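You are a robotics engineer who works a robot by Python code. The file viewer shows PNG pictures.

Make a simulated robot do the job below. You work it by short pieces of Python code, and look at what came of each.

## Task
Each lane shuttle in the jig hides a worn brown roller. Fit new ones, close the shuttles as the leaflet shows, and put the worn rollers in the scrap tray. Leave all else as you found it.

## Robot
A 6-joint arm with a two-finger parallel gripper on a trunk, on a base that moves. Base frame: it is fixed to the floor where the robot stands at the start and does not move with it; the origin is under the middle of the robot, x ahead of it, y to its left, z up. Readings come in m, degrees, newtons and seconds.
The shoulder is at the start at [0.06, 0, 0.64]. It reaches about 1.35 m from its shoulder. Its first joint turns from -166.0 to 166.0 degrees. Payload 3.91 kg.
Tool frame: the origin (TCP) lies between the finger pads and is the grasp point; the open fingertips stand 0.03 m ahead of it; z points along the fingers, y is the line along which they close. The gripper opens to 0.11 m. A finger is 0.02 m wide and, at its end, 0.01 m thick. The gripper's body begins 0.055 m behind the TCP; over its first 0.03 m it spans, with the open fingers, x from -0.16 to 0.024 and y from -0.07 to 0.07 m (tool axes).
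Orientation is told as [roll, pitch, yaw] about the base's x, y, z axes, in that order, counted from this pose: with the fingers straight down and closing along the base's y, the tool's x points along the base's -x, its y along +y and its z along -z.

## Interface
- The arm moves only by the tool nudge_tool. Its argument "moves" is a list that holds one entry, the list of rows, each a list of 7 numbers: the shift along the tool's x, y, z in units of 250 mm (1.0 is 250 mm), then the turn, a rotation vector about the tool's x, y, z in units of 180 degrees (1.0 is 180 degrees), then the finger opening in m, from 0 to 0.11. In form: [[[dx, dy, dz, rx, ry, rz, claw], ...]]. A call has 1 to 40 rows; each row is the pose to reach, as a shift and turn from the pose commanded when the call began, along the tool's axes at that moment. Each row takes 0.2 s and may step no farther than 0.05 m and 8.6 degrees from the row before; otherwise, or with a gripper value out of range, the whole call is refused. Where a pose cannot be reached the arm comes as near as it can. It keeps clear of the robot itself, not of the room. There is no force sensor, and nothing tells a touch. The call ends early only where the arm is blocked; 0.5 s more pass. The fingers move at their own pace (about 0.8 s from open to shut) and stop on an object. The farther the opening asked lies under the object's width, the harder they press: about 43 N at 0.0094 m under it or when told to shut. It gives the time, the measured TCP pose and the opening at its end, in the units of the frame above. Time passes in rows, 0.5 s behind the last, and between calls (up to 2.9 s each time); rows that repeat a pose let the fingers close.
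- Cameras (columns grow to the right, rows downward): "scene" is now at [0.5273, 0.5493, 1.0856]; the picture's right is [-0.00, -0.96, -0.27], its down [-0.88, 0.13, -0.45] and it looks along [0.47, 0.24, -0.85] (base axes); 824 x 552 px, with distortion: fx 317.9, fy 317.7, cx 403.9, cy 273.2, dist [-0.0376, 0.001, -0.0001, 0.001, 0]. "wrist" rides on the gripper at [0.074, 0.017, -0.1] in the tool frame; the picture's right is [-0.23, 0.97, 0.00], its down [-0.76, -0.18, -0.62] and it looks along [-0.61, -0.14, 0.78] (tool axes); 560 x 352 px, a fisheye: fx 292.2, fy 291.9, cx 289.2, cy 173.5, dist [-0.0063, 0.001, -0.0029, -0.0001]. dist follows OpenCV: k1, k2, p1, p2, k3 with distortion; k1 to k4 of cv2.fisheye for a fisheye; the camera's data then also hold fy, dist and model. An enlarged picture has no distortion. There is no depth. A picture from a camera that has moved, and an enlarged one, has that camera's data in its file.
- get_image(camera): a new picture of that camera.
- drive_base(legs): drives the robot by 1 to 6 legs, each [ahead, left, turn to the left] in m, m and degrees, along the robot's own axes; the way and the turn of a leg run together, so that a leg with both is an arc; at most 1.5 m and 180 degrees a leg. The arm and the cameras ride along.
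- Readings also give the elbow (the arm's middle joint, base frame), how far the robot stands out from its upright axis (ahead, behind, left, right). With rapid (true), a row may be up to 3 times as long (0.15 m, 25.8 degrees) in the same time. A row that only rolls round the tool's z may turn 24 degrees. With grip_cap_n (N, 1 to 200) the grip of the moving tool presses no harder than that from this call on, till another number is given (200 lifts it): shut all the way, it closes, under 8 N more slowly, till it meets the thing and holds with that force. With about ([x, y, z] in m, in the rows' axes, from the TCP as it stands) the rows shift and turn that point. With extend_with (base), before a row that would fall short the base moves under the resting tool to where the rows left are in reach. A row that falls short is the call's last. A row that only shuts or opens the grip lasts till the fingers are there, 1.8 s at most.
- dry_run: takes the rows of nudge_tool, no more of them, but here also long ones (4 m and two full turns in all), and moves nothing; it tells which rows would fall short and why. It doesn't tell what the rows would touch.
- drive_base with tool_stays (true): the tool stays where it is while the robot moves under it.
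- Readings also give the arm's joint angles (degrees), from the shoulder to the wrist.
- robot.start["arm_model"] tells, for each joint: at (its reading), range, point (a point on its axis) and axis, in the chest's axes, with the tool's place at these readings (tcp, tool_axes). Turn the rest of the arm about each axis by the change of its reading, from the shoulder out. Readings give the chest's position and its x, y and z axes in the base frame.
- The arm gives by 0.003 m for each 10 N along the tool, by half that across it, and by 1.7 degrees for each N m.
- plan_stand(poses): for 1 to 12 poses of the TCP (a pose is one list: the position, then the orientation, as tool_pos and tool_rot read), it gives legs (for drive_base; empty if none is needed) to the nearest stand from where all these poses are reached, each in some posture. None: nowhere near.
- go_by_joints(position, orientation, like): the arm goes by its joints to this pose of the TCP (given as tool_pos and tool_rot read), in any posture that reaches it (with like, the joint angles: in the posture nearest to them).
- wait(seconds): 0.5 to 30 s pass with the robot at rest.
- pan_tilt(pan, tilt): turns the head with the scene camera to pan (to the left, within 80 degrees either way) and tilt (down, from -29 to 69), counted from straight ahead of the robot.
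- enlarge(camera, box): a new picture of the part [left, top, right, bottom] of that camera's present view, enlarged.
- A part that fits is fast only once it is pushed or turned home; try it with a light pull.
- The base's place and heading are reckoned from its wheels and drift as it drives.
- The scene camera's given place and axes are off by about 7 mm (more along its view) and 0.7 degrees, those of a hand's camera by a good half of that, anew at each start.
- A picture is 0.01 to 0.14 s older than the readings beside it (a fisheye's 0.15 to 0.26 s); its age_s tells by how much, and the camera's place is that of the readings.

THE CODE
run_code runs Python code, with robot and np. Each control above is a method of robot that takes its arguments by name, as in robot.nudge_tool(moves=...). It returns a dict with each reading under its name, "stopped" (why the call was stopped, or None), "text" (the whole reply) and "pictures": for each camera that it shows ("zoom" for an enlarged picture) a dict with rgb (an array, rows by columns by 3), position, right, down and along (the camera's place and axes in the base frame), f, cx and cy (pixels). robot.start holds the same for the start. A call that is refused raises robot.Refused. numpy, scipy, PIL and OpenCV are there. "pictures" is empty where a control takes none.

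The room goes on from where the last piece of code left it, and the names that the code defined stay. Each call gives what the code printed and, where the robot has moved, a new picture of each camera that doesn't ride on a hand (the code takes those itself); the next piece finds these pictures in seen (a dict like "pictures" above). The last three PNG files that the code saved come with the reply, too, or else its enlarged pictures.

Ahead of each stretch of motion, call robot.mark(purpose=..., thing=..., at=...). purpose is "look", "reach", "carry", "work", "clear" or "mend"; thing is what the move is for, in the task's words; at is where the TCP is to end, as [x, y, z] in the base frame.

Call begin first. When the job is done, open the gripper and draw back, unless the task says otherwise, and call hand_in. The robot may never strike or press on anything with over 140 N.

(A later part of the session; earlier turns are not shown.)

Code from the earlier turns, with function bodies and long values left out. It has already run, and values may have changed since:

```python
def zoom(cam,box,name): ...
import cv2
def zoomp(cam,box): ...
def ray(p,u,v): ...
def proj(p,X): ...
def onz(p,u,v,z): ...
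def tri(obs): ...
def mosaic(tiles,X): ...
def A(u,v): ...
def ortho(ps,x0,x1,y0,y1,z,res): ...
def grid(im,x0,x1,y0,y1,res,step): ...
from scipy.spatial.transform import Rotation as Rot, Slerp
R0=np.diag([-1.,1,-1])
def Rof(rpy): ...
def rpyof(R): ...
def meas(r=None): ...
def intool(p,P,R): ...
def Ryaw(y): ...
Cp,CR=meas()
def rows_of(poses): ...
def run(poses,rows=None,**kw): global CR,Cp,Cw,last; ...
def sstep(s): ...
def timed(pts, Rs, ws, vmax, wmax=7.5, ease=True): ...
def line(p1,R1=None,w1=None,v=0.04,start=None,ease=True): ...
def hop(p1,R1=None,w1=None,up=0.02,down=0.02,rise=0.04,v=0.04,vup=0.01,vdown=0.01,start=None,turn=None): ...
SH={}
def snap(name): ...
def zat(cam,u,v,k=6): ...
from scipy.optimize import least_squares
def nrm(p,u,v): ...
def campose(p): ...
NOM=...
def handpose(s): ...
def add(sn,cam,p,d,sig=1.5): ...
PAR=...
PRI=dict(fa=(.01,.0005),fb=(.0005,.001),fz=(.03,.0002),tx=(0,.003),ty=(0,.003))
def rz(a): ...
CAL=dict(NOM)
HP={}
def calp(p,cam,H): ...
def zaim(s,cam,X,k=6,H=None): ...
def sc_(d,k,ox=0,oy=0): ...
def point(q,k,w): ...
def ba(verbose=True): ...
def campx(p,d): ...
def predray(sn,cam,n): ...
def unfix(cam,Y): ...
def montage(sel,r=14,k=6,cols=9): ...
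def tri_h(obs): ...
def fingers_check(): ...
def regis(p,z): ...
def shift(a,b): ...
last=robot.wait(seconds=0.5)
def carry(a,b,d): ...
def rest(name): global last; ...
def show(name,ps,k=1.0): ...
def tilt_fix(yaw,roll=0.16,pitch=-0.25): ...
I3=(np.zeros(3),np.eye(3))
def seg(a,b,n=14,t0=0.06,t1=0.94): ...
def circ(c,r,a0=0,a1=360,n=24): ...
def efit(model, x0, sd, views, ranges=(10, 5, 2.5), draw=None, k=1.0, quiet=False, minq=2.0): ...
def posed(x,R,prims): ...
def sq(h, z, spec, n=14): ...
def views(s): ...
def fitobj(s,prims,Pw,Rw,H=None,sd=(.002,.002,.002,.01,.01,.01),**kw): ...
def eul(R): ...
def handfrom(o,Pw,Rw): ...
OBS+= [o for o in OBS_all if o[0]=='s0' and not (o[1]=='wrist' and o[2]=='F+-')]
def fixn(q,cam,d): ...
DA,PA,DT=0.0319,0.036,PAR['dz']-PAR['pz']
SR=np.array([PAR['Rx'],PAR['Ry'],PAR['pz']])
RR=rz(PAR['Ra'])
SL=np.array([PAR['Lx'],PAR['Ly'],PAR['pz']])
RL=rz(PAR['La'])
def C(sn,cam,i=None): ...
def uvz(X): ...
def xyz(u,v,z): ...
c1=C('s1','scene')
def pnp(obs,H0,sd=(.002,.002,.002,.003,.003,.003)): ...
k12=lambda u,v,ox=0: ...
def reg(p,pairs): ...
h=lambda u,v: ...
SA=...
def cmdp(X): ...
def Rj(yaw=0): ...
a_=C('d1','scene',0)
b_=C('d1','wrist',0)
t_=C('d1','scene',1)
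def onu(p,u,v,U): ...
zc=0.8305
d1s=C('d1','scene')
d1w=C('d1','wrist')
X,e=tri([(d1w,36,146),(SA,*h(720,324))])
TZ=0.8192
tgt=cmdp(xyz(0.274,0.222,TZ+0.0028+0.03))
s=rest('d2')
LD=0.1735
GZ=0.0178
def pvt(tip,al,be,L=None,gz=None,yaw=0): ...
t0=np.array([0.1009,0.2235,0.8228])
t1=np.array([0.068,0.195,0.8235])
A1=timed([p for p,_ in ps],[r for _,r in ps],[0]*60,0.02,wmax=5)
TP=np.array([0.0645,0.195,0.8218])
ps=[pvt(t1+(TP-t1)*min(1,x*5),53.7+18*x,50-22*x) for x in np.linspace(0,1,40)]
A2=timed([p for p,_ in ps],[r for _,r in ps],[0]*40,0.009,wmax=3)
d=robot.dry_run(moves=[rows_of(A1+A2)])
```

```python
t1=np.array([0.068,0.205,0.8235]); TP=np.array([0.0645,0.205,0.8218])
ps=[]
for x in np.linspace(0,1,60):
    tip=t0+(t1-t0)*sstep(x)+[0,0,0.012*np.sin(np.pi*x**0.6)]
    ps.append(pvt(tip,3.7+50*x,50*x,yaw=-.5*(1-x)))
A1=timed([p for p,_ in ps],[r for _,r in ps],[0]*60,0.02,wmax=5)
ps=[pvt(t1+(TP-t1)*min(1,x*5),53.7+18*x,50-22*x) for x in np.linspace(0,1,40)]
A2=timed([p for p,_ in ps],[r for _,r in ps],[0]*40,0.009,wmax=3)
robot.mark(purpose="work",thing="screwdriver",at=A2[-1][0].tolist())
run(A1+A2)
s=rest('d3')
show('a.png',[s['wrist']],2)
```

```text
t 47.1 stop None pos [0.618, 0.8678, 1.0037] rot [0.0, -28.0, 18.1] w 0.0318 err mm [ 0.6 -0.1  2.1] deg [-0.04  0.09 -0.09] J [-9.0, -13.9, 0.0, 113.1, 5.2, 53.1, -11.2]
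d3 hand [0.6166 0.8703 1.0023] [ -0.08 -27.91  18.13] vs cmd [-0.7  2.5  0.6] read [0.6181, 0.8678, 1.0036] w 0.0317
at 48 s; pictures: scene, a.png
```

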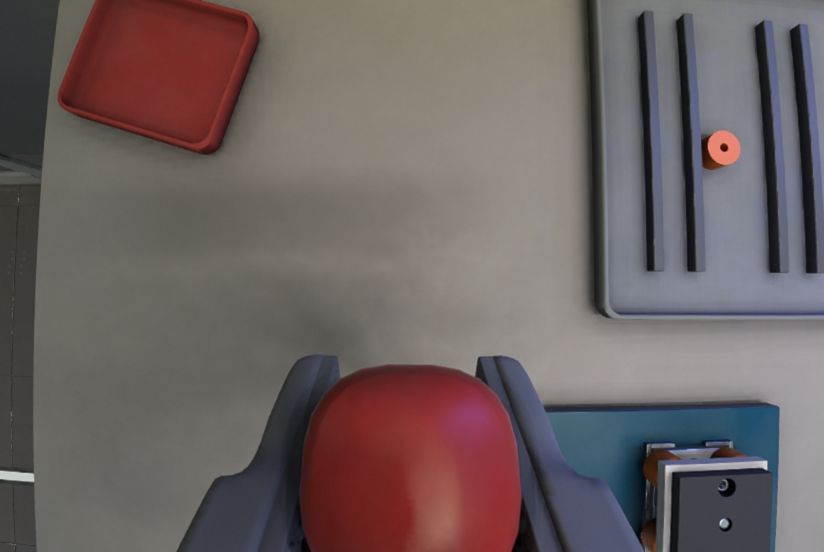

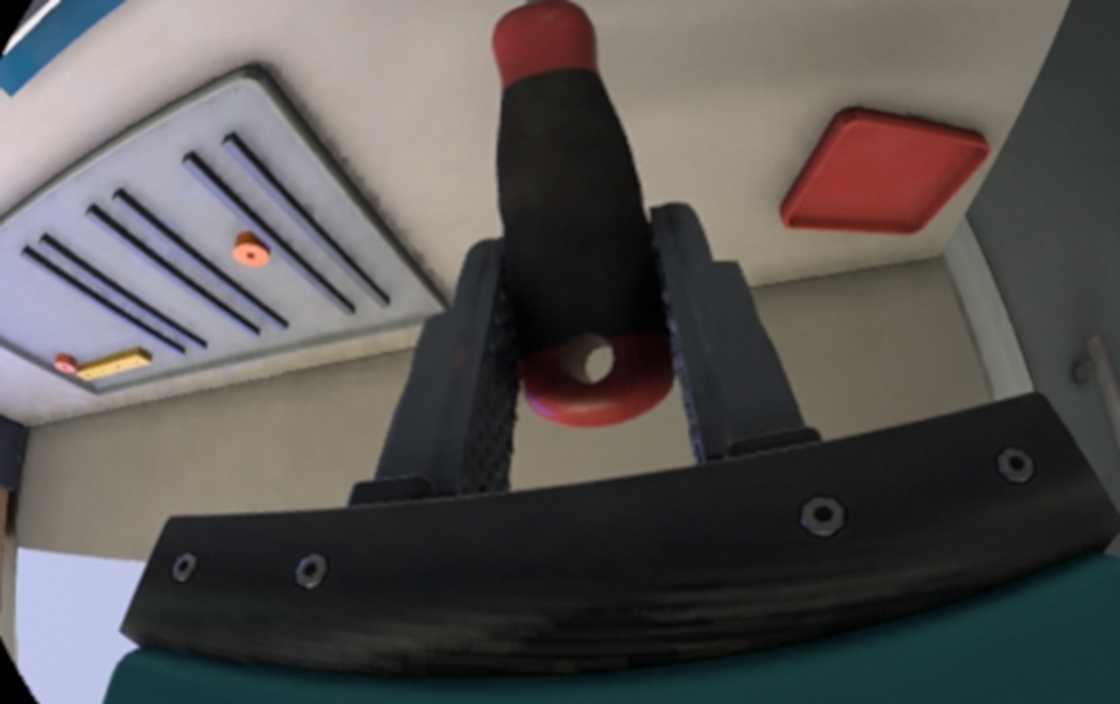

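```python
wh=calp(s['wrist'],'wrist',I3); sh=calp(s['scene'],'scene',I3)
def marks(gam,gx=0,gz=GZ):
    g=np.radians(gam); t=np.array([np.sin(g),0,np.cos(g)]); n=np.array([np.cos(g),0,-np.sin(g)]); G=np.array([gx,0,gz])
    return dict(hole=G-0.016*t+0.0158*n,band=G+0.0467*t+0.0122*n,front=G+0.0755*t+0.004*n,butt=G-0.032*t)
for gam in (86.3,60,50,46.3,40):
    print(gam,{k:np.round(proj(wh,X)*2).tolist() for k,X in marks(gam).items()},np.round(proj(sh,marks(gam)['butt'])))
```

```text
86.3 {'hole': [603.0, 384.0], 'band': [530.0, 87.0], 'front': [496.0, -66.0], 'butt': [614.0, 393.0]} [409. 311.]
60 {'hole': [595.0, 367.0], 'band': [539.0, 67.0], 'front': [523.0, -29.0], 'butt': [613.0, 422.0]} [410. 398.]
50 {'hole': [591.0, 355.0], 'band': [544.0, 73.0], 'front': [534.0, -5.0], 'butt': [612.0, 427.0]} [410. 446.]
46.3 {'hole': [590.0, 349.0], 'band': [546.0, 76.0], 'front': [538.0, 4.0], 'butt': [611.0, 428.0]} [410. 465.]
40 {'hole': [587.0, 339.0], 'band': [550.0, 84.0], 'front': [544.0, 22.0], 'butt': [609.0, 428.0]} [410. 498.]
at 48 s; pictures: none, as the robot has not moved
```

```python
ps=[pvt(TP,71.7+18.3*x,28-28*x) for x in np.linspace(0,1,40)]
A3=timed([p for p,_ in ps],[r for _,r in ps],[0]*40,0.009,wmax=3)
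robot.mark(purpose="work",thing="screwdriver",at=A3[-1][0].tolist())
run(A3)
s=rest('d4')
show('a.png',[s['wrist']],2)
s['zs']=[zaim(s,'scene',xyz(.065,.205,.835),5)]; s['zw']=[zaim(s,'wrist',xyz(.065,.205,.85),5)]
show('b.png',s['zs']+s['zw'])
```

```text
t 50.6 stop None pos [0.5733, 0.8553, 1.013] rot [-0.1, 0.0, 18.0] w 0.0318 err mm [-0.2  1.6  0.5] deg [-0.26  0.02 -0.15] J [-9.9, -9.4, 0.0, 105.5, -0.1, 83.6, -8.1]
d4 hand [0.5733 0.8557 1.0122] [-1.000e-02  5.000e-02  1.807e+01] vs cmd [-0.1  2.  -0.3] read [0.5734, 0.8553, 1.0129] w 0.0317
at 51 s; pictures: scene, a.png, b.png
```

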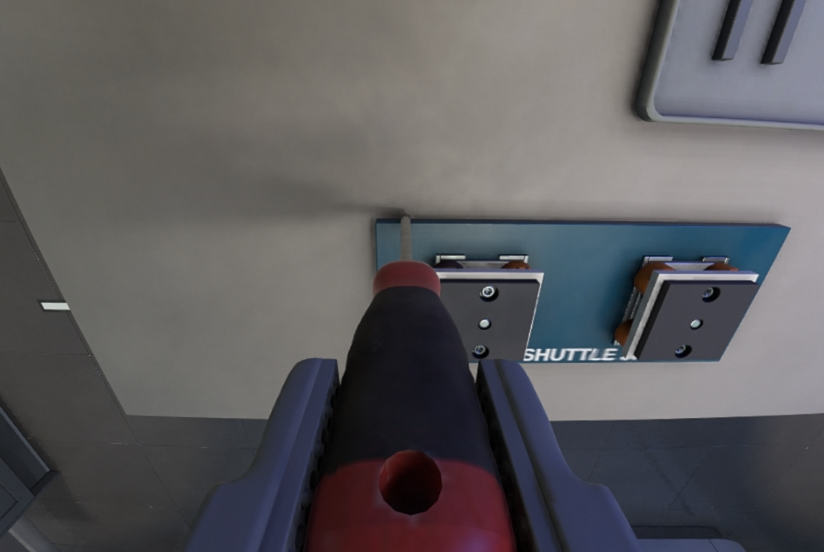

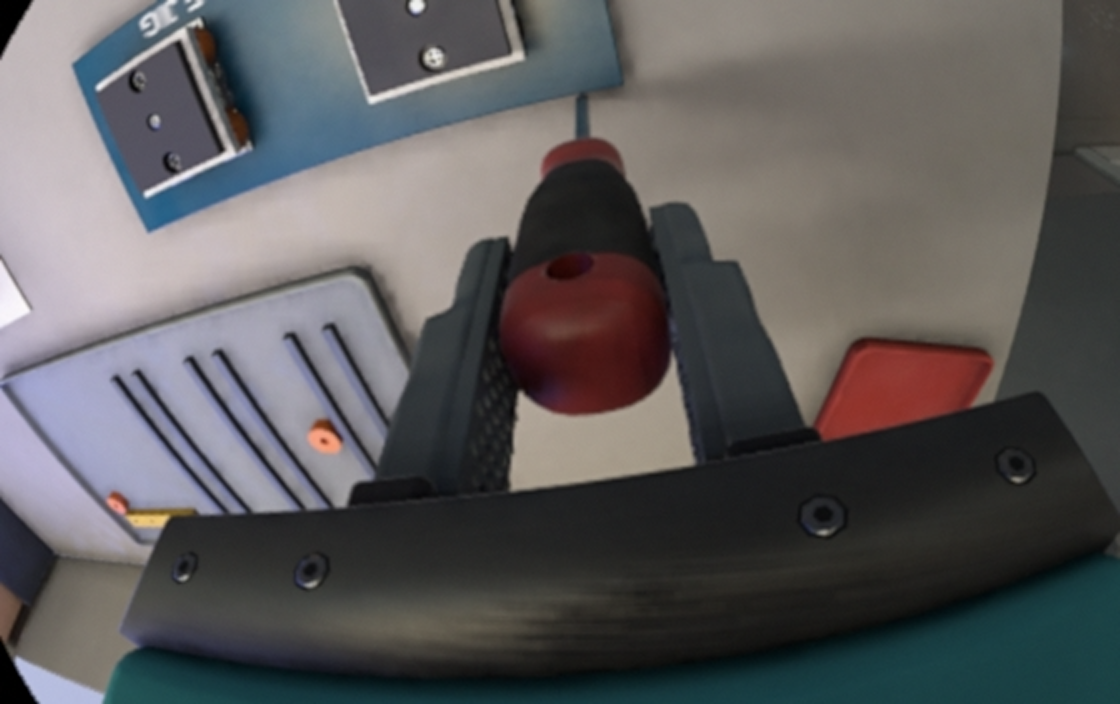

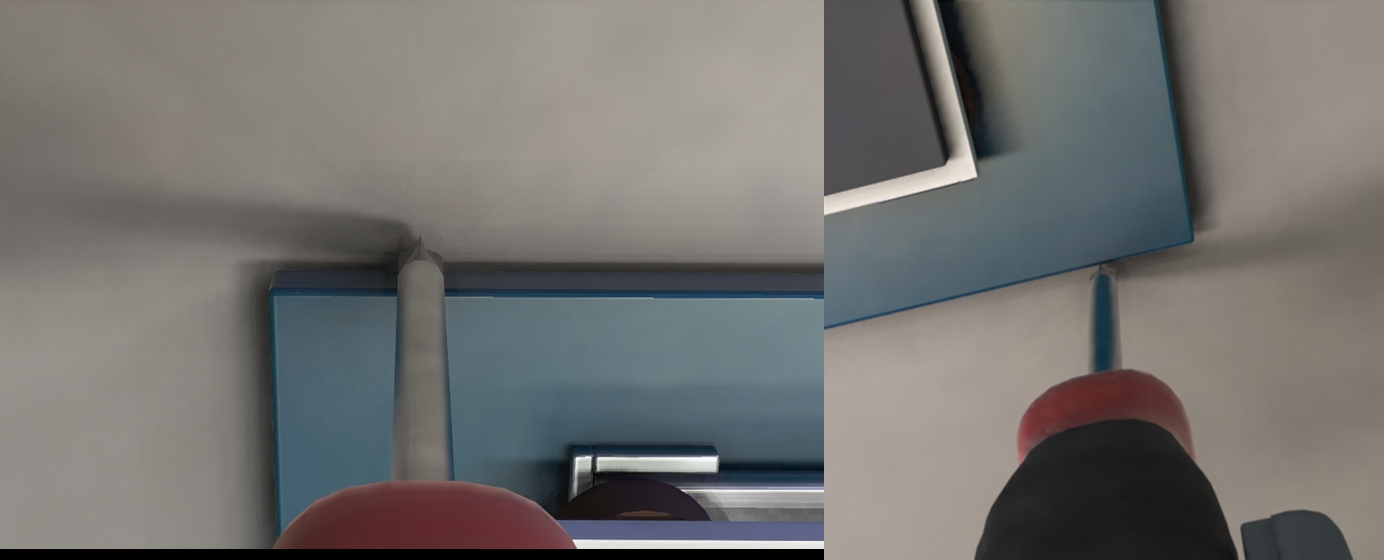

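```python
def Ch(sn,cam,i=None):
    s=SH[sn]; return calp(s[cam] if i is None else s['zs' if cam=='scene' else 'zw'][i],cam,I3)
X,e=tri([(Ch('d4','scene',0),420,247),(Ch('d4','wrist',0),279,264)]); print('tip',np.round(X*1000,1),e)
def holefit(sn,a,b,r=0.016):
    sh,wh=Ch(sn,'scene'),Ch(sn,'wrist')
    f=lambda y:np.r_[proj(sh,[y[0]-r,y[1]+y[3],y[2]])-a,proj(wh,[y[0]+r,y[1]-y[3],y[2]])-b]
    return np.round(least_squares(f,[0,0,0,0],x_scale=1e-3).x*1000,1)
print(holefit('d4',(410,483),(284.8,132.3)))
print(np.round(proj(Ch('d4','scene',0),np.array([[0,0,0.1913],[0,0,0.18],[0,0,.093]])),1),np.round(proj(Ch('d4','wrist',0),np.array([[0,0,0.1913],[0,0,0.18],[0,0,.093]])),1))
```

```text
tip [  0.6   0.  193.3] [array([-0.3, -0. ]), array([-0.2,  0. ])]
[ 0.8 -0.  -1.8 -0.1]
[[420.  247. ]
 [420.1 269.6]
 [422.3 557.7]] [[279.3 269. ]
 [279.6 282.6]
 [283.1 430.2]]
at 51 s; pictures: none, as the robot has not moved
```

```python
def boxedges(hx,hy,z0,z1,n=14,bottom=True,c=(0,0)):
    out=[]
    for z in ([z1,z0] if bottom else [z1]):
        P=[np.array([c[0]+a*hx,c[1]+b*hy,z]) for a,b in ((1,1),(-1,1),(-1,-1),(1,-1))]
        out+=[seg(P[i],P[(i+1)%4],n) for i in range(4)]
    return out
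def blocked(cam,X,lo,hi,eps=0.0003):
    d=cam-X; L=np.linalg.norm(d,axis=1,keepdims=True); d=d/L; d=np.where(abs(d)<1e-9,1e-9,d)
    t0=(np.array(lo)+eps-X)/d; t1=(np.array(hi)-eps-X)/d
    a=np.minimum(t0,t1).max(1); b=np.maximum(t0,t1).min(1); return (b>np.maximum(a,0))&(a<L[:,0])
def handboxes(w,driver=False):
    B=[((-.0115,w/2-.001,-.06),(.0115,w/2+.012,.031)),((-.0115,-w/2-.012,-.06),(.0115,-w/2+.001,.031)),((-.012,w/2,-.06),(.012,w/2+.02,.004)),((-.012,-w/2-.02,-.06),(.012,-w/2,.004)),((-.025,-.075,-.1),(.026,.075,-.054))]
    if driver: B+=[((-.017,-.017,-.017),(.018,.017,.055)),((-.013,-.014,.05),(.014,.014,.093)),((-.004,-.004,.09),(.005,.004,.194))]
    return B
def visprims(edges,boxes,p0,R,hb):
    out=[]
    for P,T in edges:
        for c in ('scene','wrist'):
            cp=CAL[c][0]; co=R.T@(cp-p0); ok=np.ones(len(P),bool)
            for lo,hi in boxes: ok&=~blocked(co,P,lo,hi)
            for lo,hi in hb: ok&=~blocked(cp,P@R.T+p0,lo,hi,0)
            if ok.any(): out.append((P[ok],T[ok],c[0]))
    return out
def fitv(s,edges,boxes,Pw,Rw,H=None,driver=False,extra=[],sd=(.002,.002,.002,.01,.01,.01),**kw):
    H=H or s['H']; p0=H[1].T@(np.array(Pw)-H[0]); R=H[1].T@Rw
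    return fitobj(s,visprims(edges,boxes,p0,R,handboxes(s['w'],driver)+extra),Pw,Rw,H=H,sd=sd,**kw)
PT=0.005
LID_E=boxedges(DA,DA,0,DT)+boxedges(PA,PA,-PT,0,bottom=False)
LID_B=[((-DA,-DA,-0.001),(DA,DA,DT)),((-PA,-PA,-PT),(PA,PA,0))]
s=SH['d4']; s['zs']=[zaim(s,'scene',SL,4.5),zaim(s,'scene',SR,4)]; s['zw']=[zaim(s,'wrist',SL,4),zaim(s,'wrist',SR,4)]
def sub(s,i,j): 
    q=dict(s); q['zs']=[s['zs'][k] for k in i]; q['zw']=[s['zw'][k] for k in j]; return q
oL=fitv(sub(s,[0],[0]),LID_E,LID_B,SL,RL,driver=True,draw='a.png',ranges=(16,8,4,2.5))
oR=fitv(sub(s,[1],[1]),LID_E,LID_B,SR,RR,driver=True,ranges=(16,8,4,2.5))
for o,P_,R_ in ((oL,SL,RL),(oR,SR,RR)):
    H=handfrom(o,P_,R_); print(np.round(o[0]*1000,1),eul(R0@o[1]),'hand vs cmd',np.round((H[0]-Cp)*1000,1),np.round(rpyof(H[1]),2))
print('L in R frame',np.round(oR[1].T@(oL[0]-oR[0])*1000,2))
p=cmdp(xyz(.024,.1502,0.87+0.1925))
for a,b in ((-180,150),):
    ps=[(p,Rj(y),0) for y in (-90,-170,-180,-90,0,90,130,150)]
    print(robot.dry_run(moves=[rows_of(ps)])['text'])
```

```text
efit n 136 inl 123 med 0.36
  efit n 225 inl 210 med 0.34
[ 65.3 -54.3 157.6] [ 0.28 -0.38 -0.09] hand vs cmd [ 0.3  2.7 -0.3] [-0.28  0.38 17.96]
[  65.9 -204.8  157.6] [-0.67 -0.22  0.16] hand vs cmd [2.  0.5 2.5] [ 0.67  0.23 17.74]
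L in R frame [  1.05 150.51   1.69]
would fall short: row 3, 4 (row 3: joint 6 at its end (1 is at the shoulder); short by 0.001 m and 23.0 degrees; another posture of the arm reaches the last pose; with extend_with the robot looks for a place from which the rows are in reach)
at 51 s; pictures: scene, a.png
```

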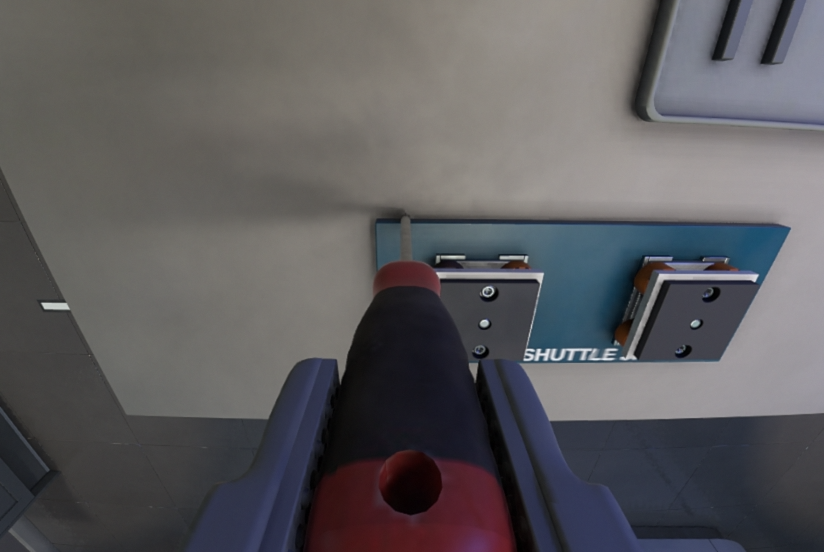

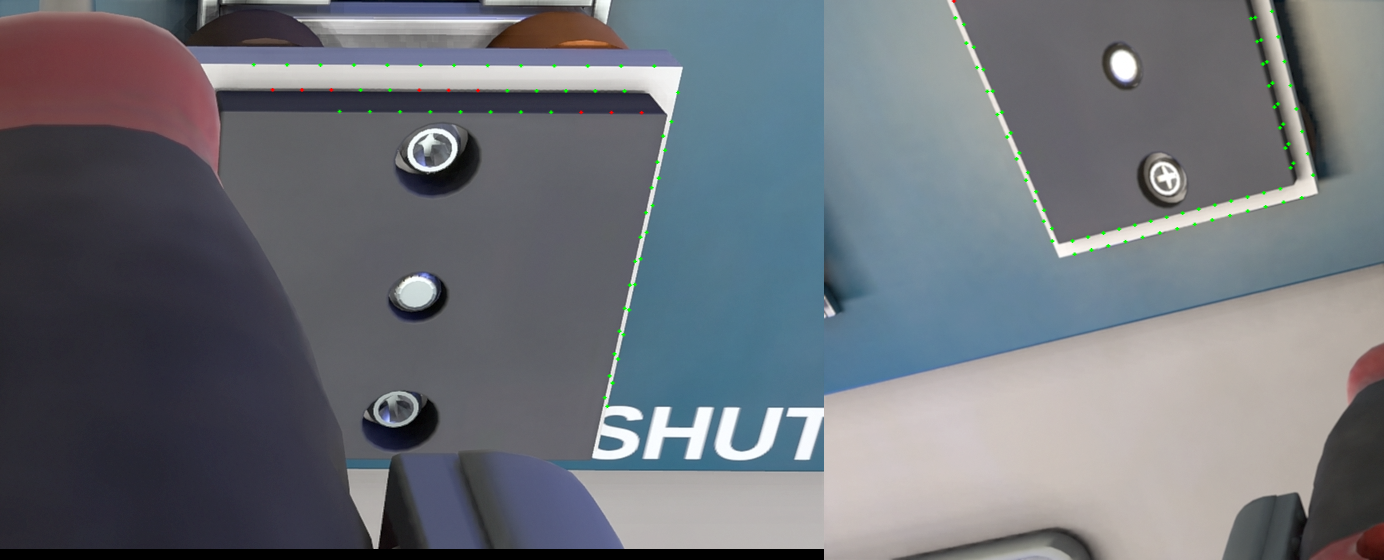

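```python
def rows_of(poses):
    rows=[]; prev=np.zeros(3)
    for p,R,w in poses:
        d=CR.T@(np.array(p)-Cp)/0.25; rv=Rot.from_matrix(CR.T@R).as_rotvec()/np.pi; n=np.linalg.norm(rv)
        if n>1e-9:
            alt=rv*(n-2)/n
            if np.linalg.norm(alt-prev)<np.linalg.norm(rv-prev): rv=alt
        prev=rv; rows.append([*map(float,d),*map(float,rv),float(w)])
    return rows
for uv in ((.024,.1502),(-.024,.1502),(.024,0),(-.024,0)):
    p=cmdp(xyz(*uv,0.856+0.1925))
    ps=[(p,Rj(y),0) for y in (-90,-170,-180,-90,0,90,120,135,150)]
    print(robot.dry_run(moves=[rows_of(ps)])['text'])
```

```text
every row is in reach
every row is in reach
would fall short: row 9 (row 9: joint 6 at its end (1 is at the shoulder); short by 0.002 m and 8.0 degrees; no clear posture reaches the last pose from here; it does with the base 0.071 m ahead and 0.071 to the left; it does with the tool turned by [15.0, -3.0, 0.0] degrees about the base axes; with extend_with the robot looks for a place from which the rows are in reach)
would fall short: row 9 (row 9: joint 6 at its end (1 is at the shoulder); short by 0.001 m and 12.0 degrees; no clear posture reaches the last pose from here; it does with the base 0.1 m ahead and 0.0 to the left; it does with the tool turned by [15.0, -3.0, 0.0] degrees about the base axes; with extend_with the robot looks for a place from which the rows are in reach)
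at 51 s; pictures: scene
```

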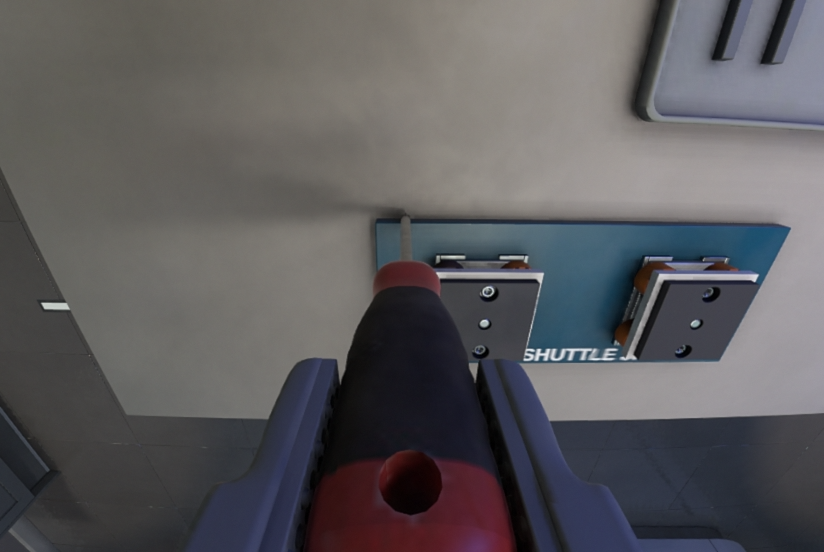

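```python
Rcorr=Rof([0.14,-0.1,18.15])@Ryaw(17.9).T
def Rj(yaw=0): return Rcorr@Ryaw(17.9+yaw)
TIPH=np.array([0.0006,0.0,0.1925])
def tpose(tip,psi): return np.array(tip)-Ryaw(17.9+psi)@TIPH, Rj(psi)   # tip given in commanded coordinates
def tippath(tips,psis,v,wmax=20):
    ps=[tpose(t,y) for t,y in zip(tips,psis)]
    return timed([p for p,_ in ps],[r for _,r in ps],[0]*len(ps),v,wmax=wmax)
TIPC=Cp+Ryaw(17.9)@TIPH; PSI=0
def tiphop(t1,psi1,up,down=0.0,rise=0.008,v=0.02,wmax=20):
    Z=np.array([0,0,1.]); a=TIPC+up*Z; d=np.array(t1)+down*Z; top=max(a[2],d[2])+rise; b=a.copy(); c=d.copy(); b[2]=c[2]=top
    x=np.linspace(0,1,100)[:,None]; mid=(1-x)**3*a+3*(1-x)**2*x*b+3*(1-x)*x*x*c+x**3*d
    tips=[TIPC+(a-TIPC)*k for k in np.linspace(0,1,8)[:-1]]+list(mid)+[d+(t1-d)*k for k in np.linspace(0,1,8)[1:]]
    psis=np.r_[[PSI]*7,PSI+(psi1-PSI)*x[:,0],[psi1]*7]
    vv=np.r_[[v if up>0.02 else 0.005]*7,[v]*99,[0.004]*7]
    return tippath(tips,psis,vv,wmax)
def trun(path,t1,psi1):
    global TIPC,PSI
    r=run(path,rapid=True); TIPC=np.array(t1,float); PSI=psi1; return r
robot.mark(purpose="carry",thing="screwdriver",at=tpose(cmdp(xyz(.024,.1502,.867)),-180)[0].tolist())
run([(Cp,CR,0.0)],grip_cap_n=200)
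t1=xyz(.024,.1502,.867)-np.array([-0.0003,0.002,0.0])
trun(tiphop(t1,-180,0.045),t1,-180)
s=rest('e1')
s['zs']=[zaim(s,'scene',SL,3.6)]; s['zw']=[zaim(s,'wrist',SL,4)]
o=fitv(s,LID_E,LID_B,SL,RL,driver=True,draw='a.png',ranges=(16,8,4,2.5),k=1.2)
print('screw in hand',np.round((o[0]+o[1]@[.024,0,.0038])*1000,2),eul(R0@o[1]))
```

```text
t 51.8 stop None pos [0.5735, 0.8553, 1.0131] rot [0.0, 0.1, 18.0] w 0.0309 err mm [0.  1.6 0.6] deg [-0.2   0.15 -0.15] J [-9.9, -9.3, 0.0, 105.5, -0.1, 83.7, -8.1]
t 55.1 stop None pos [0.5515, 0.7889, 1.0607] rot [0.1, 0.0, -161.9] w 0.0309 err mm [1.2 0.1 1.2] deg [-0.26  0.02 -0.05] J [-2.5, -12.1, 0.0, 102.9, -0.1, 89.0, 164.3]
e1 hand [0.5496 0.7884 1.0604] [ 2.0000e-02  1.0000e-01 -1.6184e+02] vs cmd [-0.8 -0.4  0.9] read [0.5499, 0.7885, 1.0611] w 0.0309
  efit n 159 inl 110 med 0.5
screw in hand [  0.88  -1.54 201.13] [  -4.44   -0.57 -179.4 ]
at 56 s; pictures: scene, a.png
```

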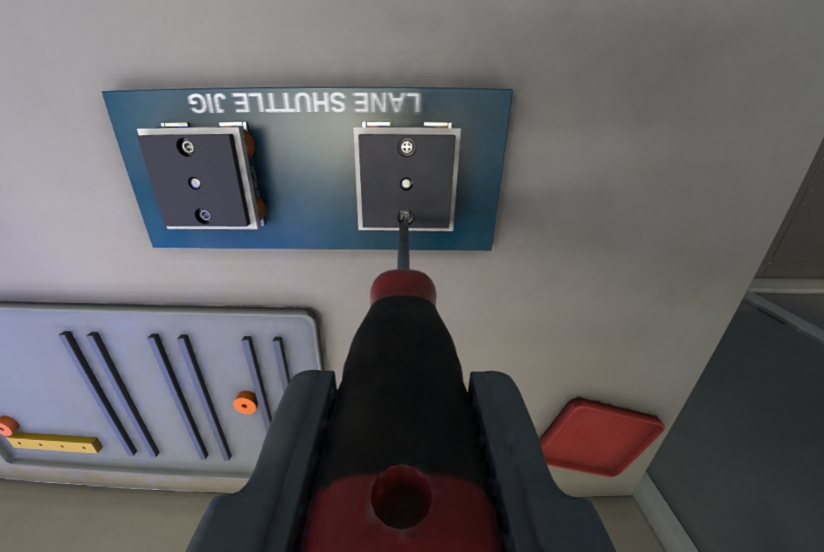

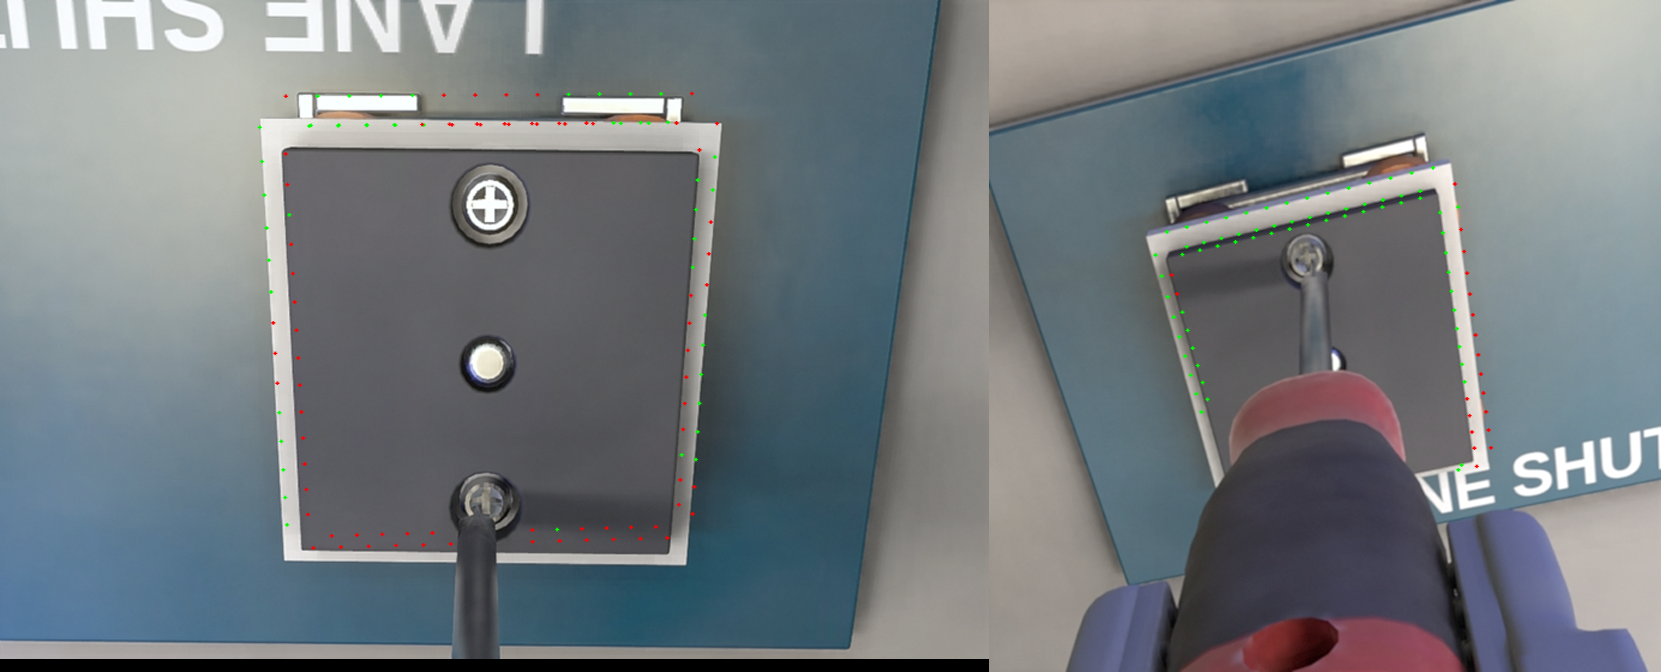

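```python
print(last['text'])
for k in ('s3','d1','d4','e1'):
    H=handpose(SH[k]); t,M=intool(SH[k]['scene'],*H); print(k,np.round(t*1000,1),np.round(Rot.from_matrix(M@NOM['scene'][1].T).as_rotvec(degrees=True),2))
```

```text
clock: 55.6
tool_pos: [0.5499, 0.7885, 1.0611]
tool_rot: [0.1, 0.0, -161.8]
width: 0.0309
joint angles: [-2.5, -12.1, 0.0, 103.1, -0.1, 88.9, 164.2]
elbow: [-0.0017, 0.7659, 1.2299]
robot x, y, heading: [0.0218, 0.7716, 0.0]
stands out: [0.631, 0.305, 0.305, 0.305]
chest position: [0.0809, 0.7684, 0.6388]
chest axes: [[1.0, -0.0004, -0.002], [0.0004, 1.0, 0.0], [0.002, 0.0, 1.0]]
head pan, tilt: [0.0, 26.1]
s3 [-63.5  -1.1 -31.4] [ 0.03 -0.11  0.02]
d1 [-64.1  -1.6 -30.8] [ 0.01 -0.02  0.  ]
d4 [-63.9  -0.8 -31.7] [ 0.1  -0.08  0.04]
e1 [-63.6  -0.3 -30.7] [ 0.   -0.09 -0.06]
at 56 s; pictures: none, as the robot has not moved
```

```python
a=np.hstack([SH[k]['wrist']['rgb'][30:300,150:450] for k in ('d4','e1')]); 
b=np.hstack([SH[k]['scene']['rgb'][190:552,160:660] for k in ('d4','e1')])
show('a.png',[a],2.5); show('b.png',[(255*(b/255.)**0.7).astype(np.uint8)],1.6)
```

```text
at 56 s; pictures: a.png, b.png
```

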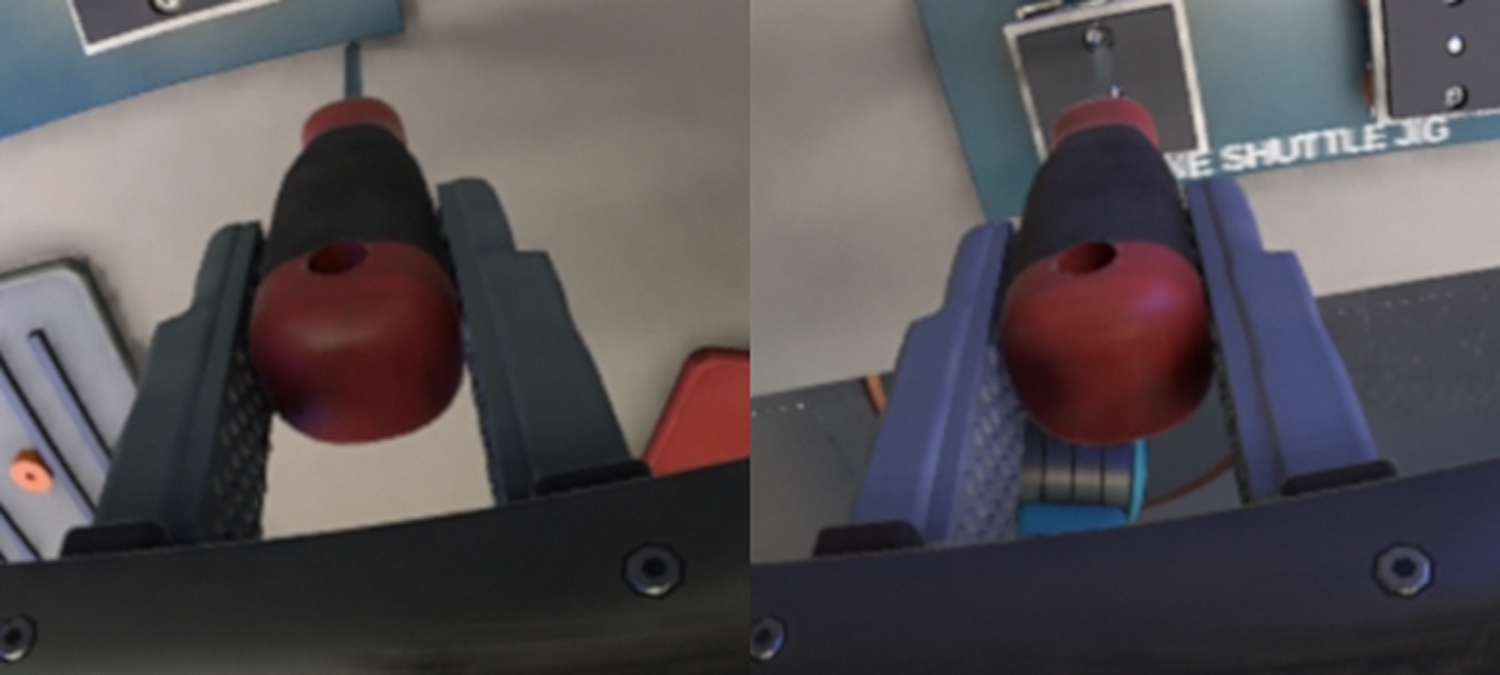

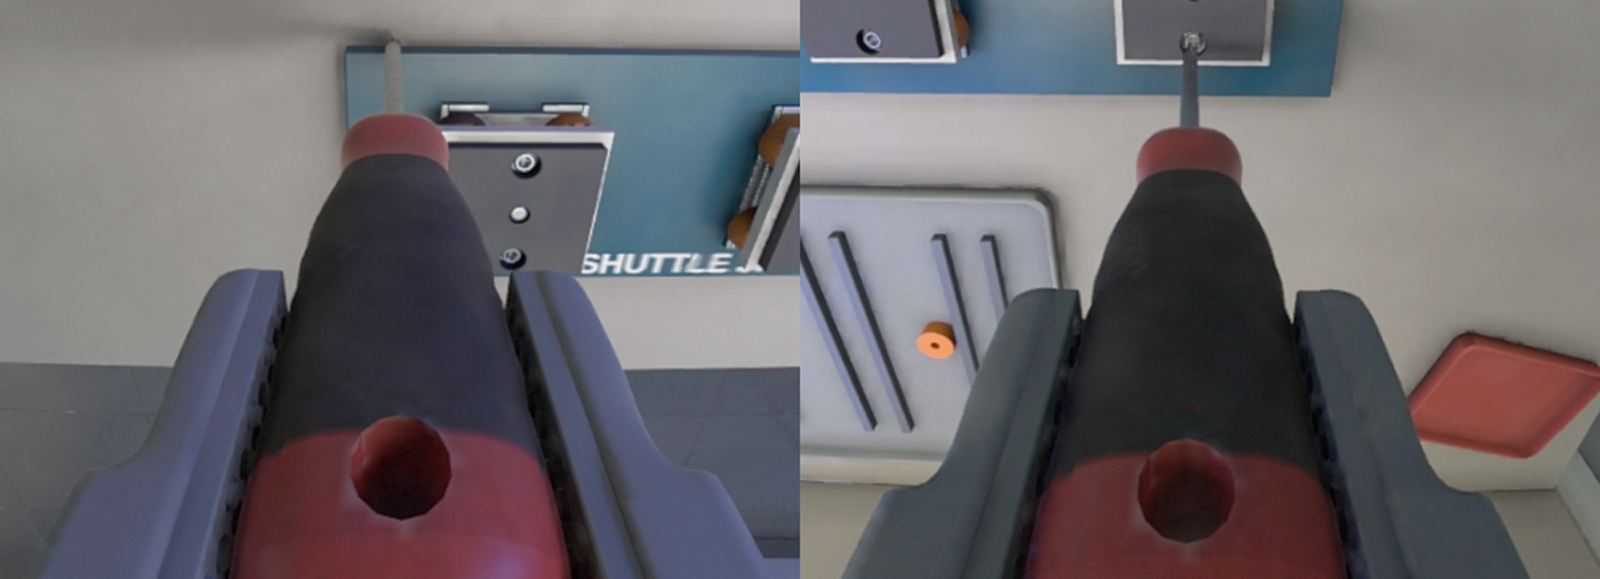

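```python
s=SH['e1']
s['zs']=s['zs'][:1]+[zat('scene',195,178,4.5),zat('scene',402,395,4)]; s['zw']=s['zw'][:1]+[zaim(s,'wrist',SR,4)]
show('a.png',s['zs'][:2]); show('b.png',[s['zs'][2]]); show('c.png',s['zw'],1.4)
```

```text
at 56 s; pictures: a.png, b.png, c.png
```

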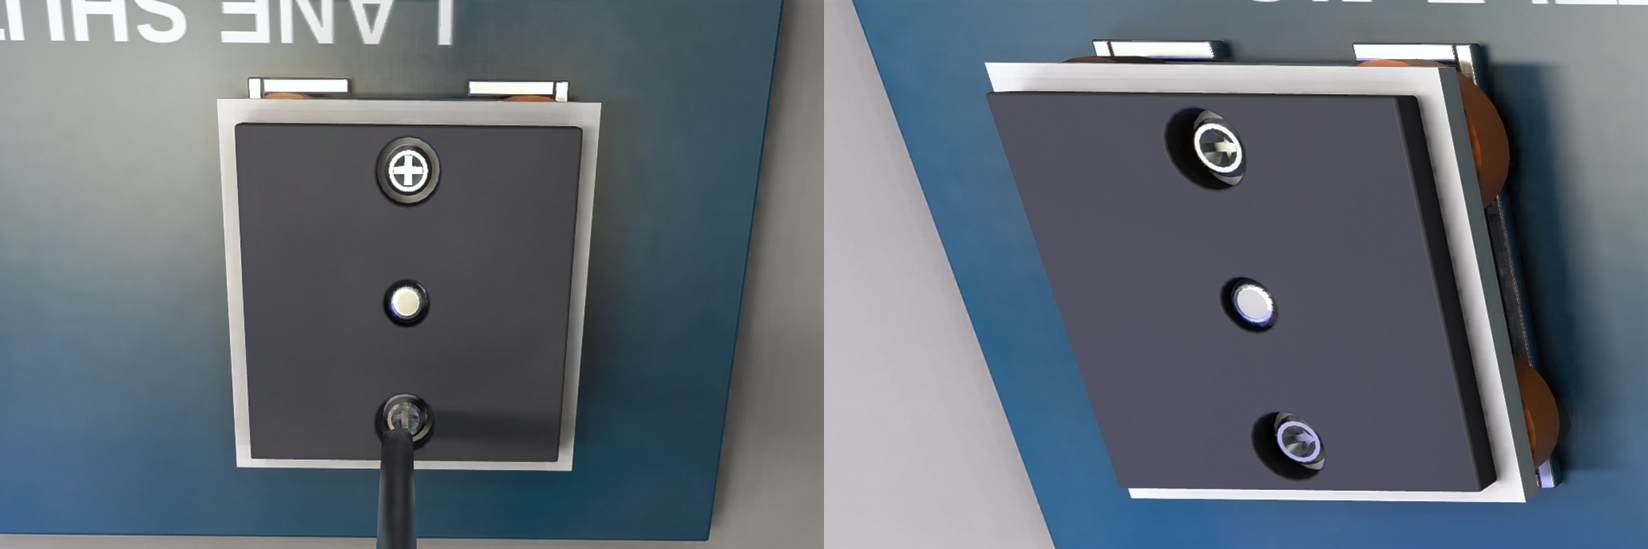

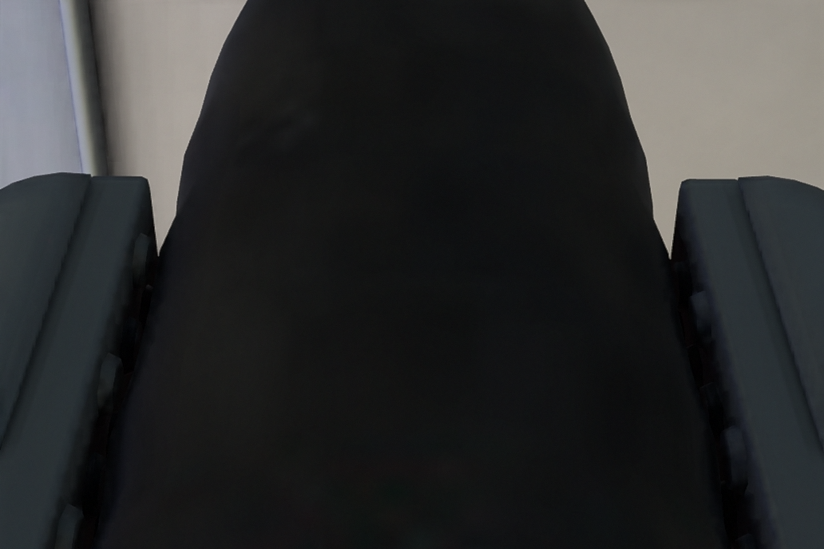

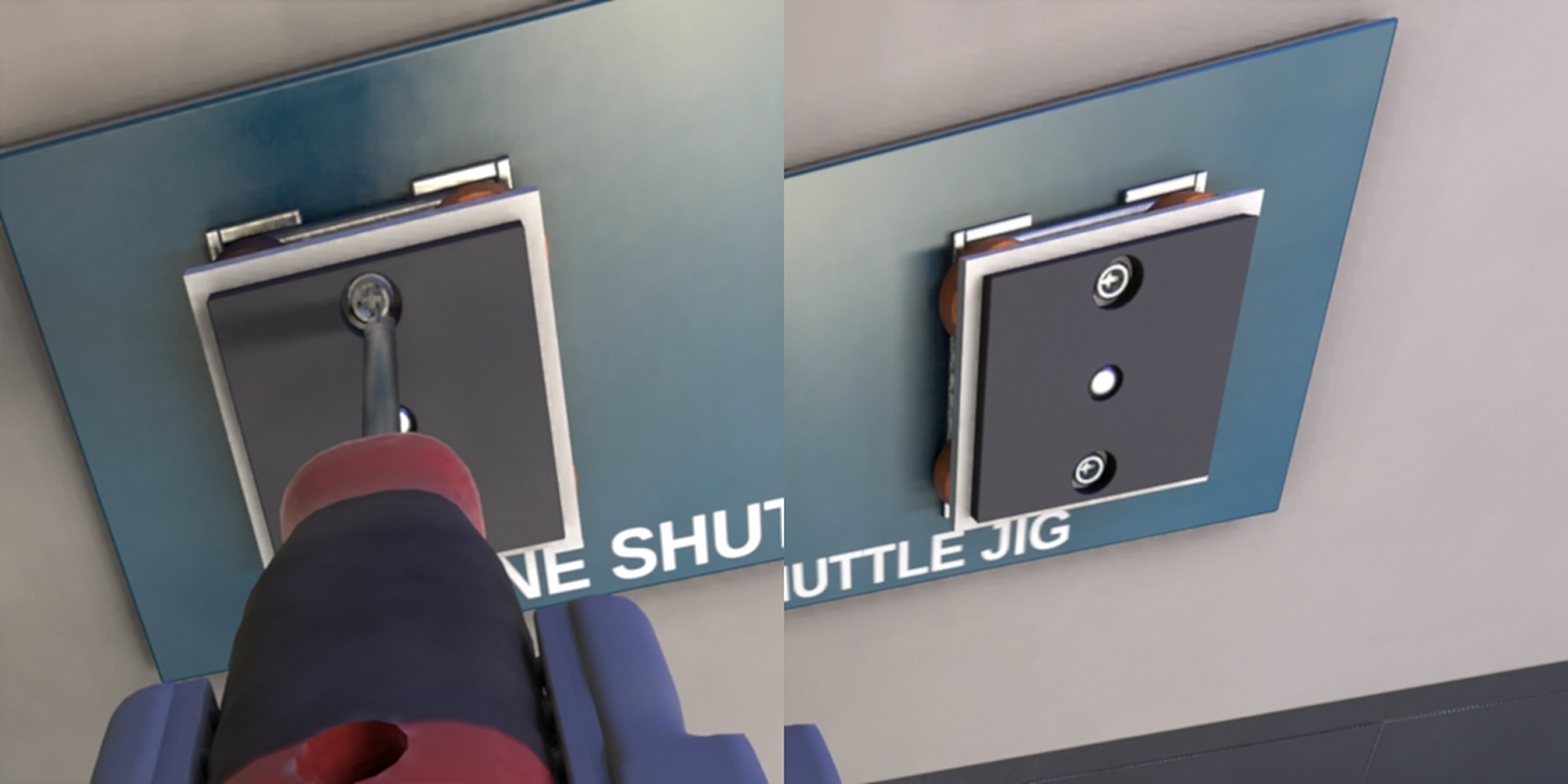

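```python
s=SH['e1']
add('e1','scene',s['zs'][0],{'Lp--':(217,99),'Lp-+':(602,103),'Lp++':(572,470),'Lp+-':(237,467),'Ld--':(235,125),'Ld-+':(583,129),'Ld++':(558,461),'Ld+-':(251,458),'Lc':(405,301),'Ls-':(408,171),'Ls+':(404,418)},1.0)
add('e1','scene',s['zs'][1],sc_({'Rp--':(985,63),'Rp-+':(1438,68),'Rp++':(1526,502),'Rp+-':(1132,498),'Rd--':(986,93),'Rd-+':(1394,97),'Rd++':(1481,491),'Rd+-':(1121,488),'Rc':(1253,301),'Rs-':(1218,148),'Rs+':(1299,440)},1,824),1.5)
add('e1','scene',s['zs'][2],{'F+-':(147,177),'F--':(683,180)},1.5)
add('e1','wrist',s['zw'][0],sc_({'Lp++':(183,275),'Lp+-':(539,191),'Lp--':(583,545),'Ld++':(207,297),'Ld+-':(524,222),'Ld--':(566,541),'Ls+':(370,298),'F-+':(208,677),'F++':(535,608)},1.4),1.0)
add('e1','wrist',s['zw'][1],sc_({'Rp++':(967,260),'Rp+-':(1265,190),'Rp-+':(956,530),'Rp--':(1207,481),'Rd++':(991,277),'Rd+-':(1259,216),'Rd-+':(979,522),'Rd--':(1208,476),'Rc':(1103,382),'Rs+':(1113,280),'Rs-':(1089,469)},1.4,784),1.0)
for k in list(PAR):
    if k.startswith(('scene','wrist')): PAR.pop(k); PRI.pop(k)
for k,sd in (('ex',.006),('ey',.006),('ez',.006),('wx',.01),('wy',.01),('wz',.0005)): PAR[k]=0.; PRI[k]=(0,sd)
def scenecal(c,q,R):
    e=np.array([q['ex'],q['ey'],q['ez']]); w=np.array([q['wx'],q['wy'],q['wz']])
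    return c[0]+R.T@e, Rot.from_rotvec(R.T@w).as_matrix()@c[1]
def ba(verbose=True):
    sn=sorted({o[0] for o in OBS}); keys=list(PAR); nk=len(keys); H0={k:handpose(SH[k]) for k in sn}
    def unpack(x):
        q=dict(zip(keys,x[:nk])); c={}; h={}
        for i,cam in enumerate(['scene','wrist']):
            y=x[nk+6*i:nk+6*i+6]; c[cam]=(NOM[cam][0]+y[:3],Rot.from_rotvec(y[3:]).as_matrix()@NOM[cam][1])
        for i,k in enumerate(sn):
            y=x[nk+12+8*i:nk+20+8*i]; h[k]=(H0[k][0]+y[:3],Rot.from_rotvec(y[3:6]).as_matrix()@H0[k][1],SH[k]['w']+y[6],y[7])
        return q,c,h
    def res(x):
        q,c,h=unpack(x); r=[]; cs={k:scenecal(c['scene'],q,h[k][1]) for k in sn}
        for k,cam,n,d,sig in OBS:
            X,inh=point(q,n,h[k][2])
            if not inh: X=h[k][1].T@(X-h[k][0])
            else: X[1]+=h[k][3]
            cc=cs[k] if cam=='scene' else c[cam]
            Y=cc[1].T@(X-cc[0]); r+=list((Y[:2]/Y[2]-d[:2]/d[2])/sig)
        r+=list(x[nk:nk+12]/np.array([.007]*3+[.012]*3+[.006]*3+[.007]*3))
        r+=list(x[nk+12:]/np.tile([.0007]*3+[.0015]*3+[.0002,.0002],len(sn)))
        r+=[(q[k]-m)/sd for k,(m,sd) in PRI.items()]
        return np.array(r)
    x0=np.r_[[PAR[k] for k in keys],np.zeros(12+8*len(sn))]
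    so=least_squares(res,x0,x_scale='jac'); so=least_squares(res,so.x,x_scale='jac',loss='soft_l1',f_scale=1.5)
    q,c,h=unpack(so.x); PAR.update(q); CAL0.update(c); HP.update(h)
    sd=np.sqrt(np.diag(np.linalg.pinv(so.jac.T@so.jac,rcond=1e-18)))
    rr=so.fun[:2*len(OBS)].reshape(-1,2); print('rms',np.sqrt((rr**2).mean()))
    for o,e in zip(OBS,rr):
        if np.abs(e).max()>2.5: print('  big',o[:3],np.round(e,1))
    if verbose:
        print(' '.join('%s=%.4f(%.4f)'%(k,q[k],sd[i]) for i,k in enumerate(keys)))
        for i,cam in enumerate(['scene','wrist']): print(cam,np.round(so.x[nk+6*i:nk+6*i+3]*1000,2),np.round(np.degrees(so.x[nk+6*i+3:nk+6*i+6]),2),'sd',np.round(sd[nk+6*i:nk+6*i+3]*1000,2),np.round(np.degrees(sd[nk+6*i+3:nk+6*i+6]),2))
        for i,k in enumerate(sn): print(k,np.round(h[k][0],4),np.round(rpyof(h[k][1]),2),'vs cmd',np.round((h[k][0]-SH[k]['Cp'])*1000,1),'d',np.round(so.x[nk+12+8*i:nk+20+8*i]*1000,1))
CAL0={}; CAL_old=dict(CAL)
ba()
```

```text
rms 0.6838297226789752
  big ('e1', 'wrist', 'Lp--') [-0.7 -3.5]
Rx=0.5739(0.0004) Ry=0.6405(0.0004) Ra=17.8039(0.0909) Lx=0.5279(0.0004) Ly=0.7836(0.0005) La=17.8142(0.1177) da=0.0318(0.0000) db=0.0319(0.0000) dz=0.8623(0.0005) pa=0.0360(0.0000) pb=0.0360(0.0000) pz=0.8555(0.0005) cz=0.8614(0.0005) sa=0.0240(0.0001) sz=0.8592(0.0005) fa=0.0095(0.0000) fb=0.0008(0.0001) fz=0.0300(0.0002) tx=-0.0026(0.0017) ty=0.0002(0.0012) Rdx=0.0000(0.0001) Rdy=-0.0001(0.0000) Rda=0.0036(0.0682) Ldx=0.0001(0.0001) Ldy=-0.0000(0.0001) Lda=-0.0916(0.1217) ex=-0.0021(0.0001) ey=-0.0001(0.0001) ez=-0.0006(0.0044) wx=0.0006(0.0006) wy=-0.0013(0.0009) wz=0.0000(0.0005)
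scene [1.75 0.19 1.95] [-0.2  -0.02 -0.15] sd [0.15 0.17 4.42] [0.06 0.09 0.07]
wrist [-6.31 -4.01  8.16] [-0.1   0.21 -0.56] sd [0.24 0.21 0.28] [0.06 0.1  0.06]
e1 [0.5496 0.7892 1.06  ] [-1.0000e-02  1.1000e-01 -1.6173e+02] vs cmd [-0.7  0.4  0.5] d [ 0.1  0.8 -0.4  0.5 -0.   1.9  0.3  0. ]
s0 [0.378  0.5372 1.0288] [-0.02  0.16  0.05] vs cmd [ 0.7  1.5 -0.2] d [-0.  0. -0. -0.  0.  0.  0. -0.]
s1 [0.5741 0.6382 1.001 ] [-0.19  0.08 16.94] vs cmd [-0.9  1.2  1. ] d [-0.2  0.2 -0.5 -0.3  0.5 -0.3 -0.1 -0. ]
s2 [0.5734 0.6404 0.9178] [-0.11  0.31 17.9 ] vs cmd [-1.1  1.4  0.8] d [ 0.7 -0.1  0.9  0.8 -0.1 -1.6 -0.1 -0. ]
s3 [0.5734 0.6412 0.886 ] [-0.13 -0.18 17.94] vs cmd [-1.5  2.1  0.7] d [-0.5 -1.   0.1 -0.6 -0.8  0.2  0.   0. ]
at 56 s; pictures: none, as the robot has not moved
```

```python
def setcal(R):
    CAL['wrist']=CAL0['wrist']; CAL['scene']=scenecal(CAL0['scene'],PAR,R)
DT=PAR['dz']-PAR['pz']; SR=np.array([PAR['Rx'],PAR['Ry'],PAR['pz']]); RR=rz(PAR['Ra']); SL=np.array([PAR['Lx'],PAR['Ly'],PAR['pz']]); RL=rz(PAR['La'])
for k in ('s1','s2','s3','e1'): SH[k]['H']=HP[k][:2]
_rest=rest
def rest(name):
    s=_rest(name); setcal(s['H'][1]); return s
def C(sn,cam,i=None):
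    s=SH[sn]; setcal(s['H'][1]); return calp(s[cam] if i is None else s['zs' if cam=='scene' else 'zw'][i],cam,s['H'])
def Ch(sn,cam,i=None):
    s=SH[sn]; setcal(s['H'][1]); return calp(s[cam] if i is None else s['zs' if cam=='scene' else 'zw'][i],cam,I3)
s=SH['e1']; setcal(s['H'][1])
LID_E=boxedges(DA,DA,0,DT)+boxedges(PA,PA,-PT,0,bottom=False)
o=fitv(sub(s,[0],[0]),LID_E,LID_B,SL,RL,driver=True,ranges=(8,4,2.5))
scr=o[0]+o[1]@[.024,0,.0037]; print('screw in hand',np.round(scr*1000,2),eul(R0@o[1]))
ts=zaim(s,'scene',SL+RL@[.024,0,.012],6); tw=zaim(s,'wrist',SL+RL@[.024,0,.012],6)
def ann(p,cam,pts,k=3,r=60):
    ph=calp(p,cam,I3); c=proj(ph,pts[0]); M=np.array([[k,0,r*k-c[0]*k],[0,k,r*k-c[1]*k]],float)
    im=cv2.warpAffine(p['rgb'],M,(2*r*k,2*r*k),flags=cv2.INTER_CUBIC); im=(255*(im/255.)**0.6).astype(np.uint8)
    for X in pts[1:]:
        for q in np.atleast_2d(proj(ph,X)):
            q=(q-c)*k+r*k; cv2.circle(im,(int(q[0]*8),int(q[1]*8)),10,(255,0,0),-1,cv2.LINE_AA,3)
    return im
pp=[TIPH,TIPH,circ(TIPH-[0,0,.004],.003,n=12)[0],circ(TIPH-[0,0,.016],.003,n=12)[0]]
show('a.png',[ann(ts,'scene',pp,5,70),ann(tw,'wrist',pp,7,50)])
```

```text
efit n 211 inl 196 med 0.26
screw in hand [  1.13  -1.3  200.26] [ 4.0000e-02 -1.8000e-01  1.7963e+02]
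at 56 s; pictures: a.png
```

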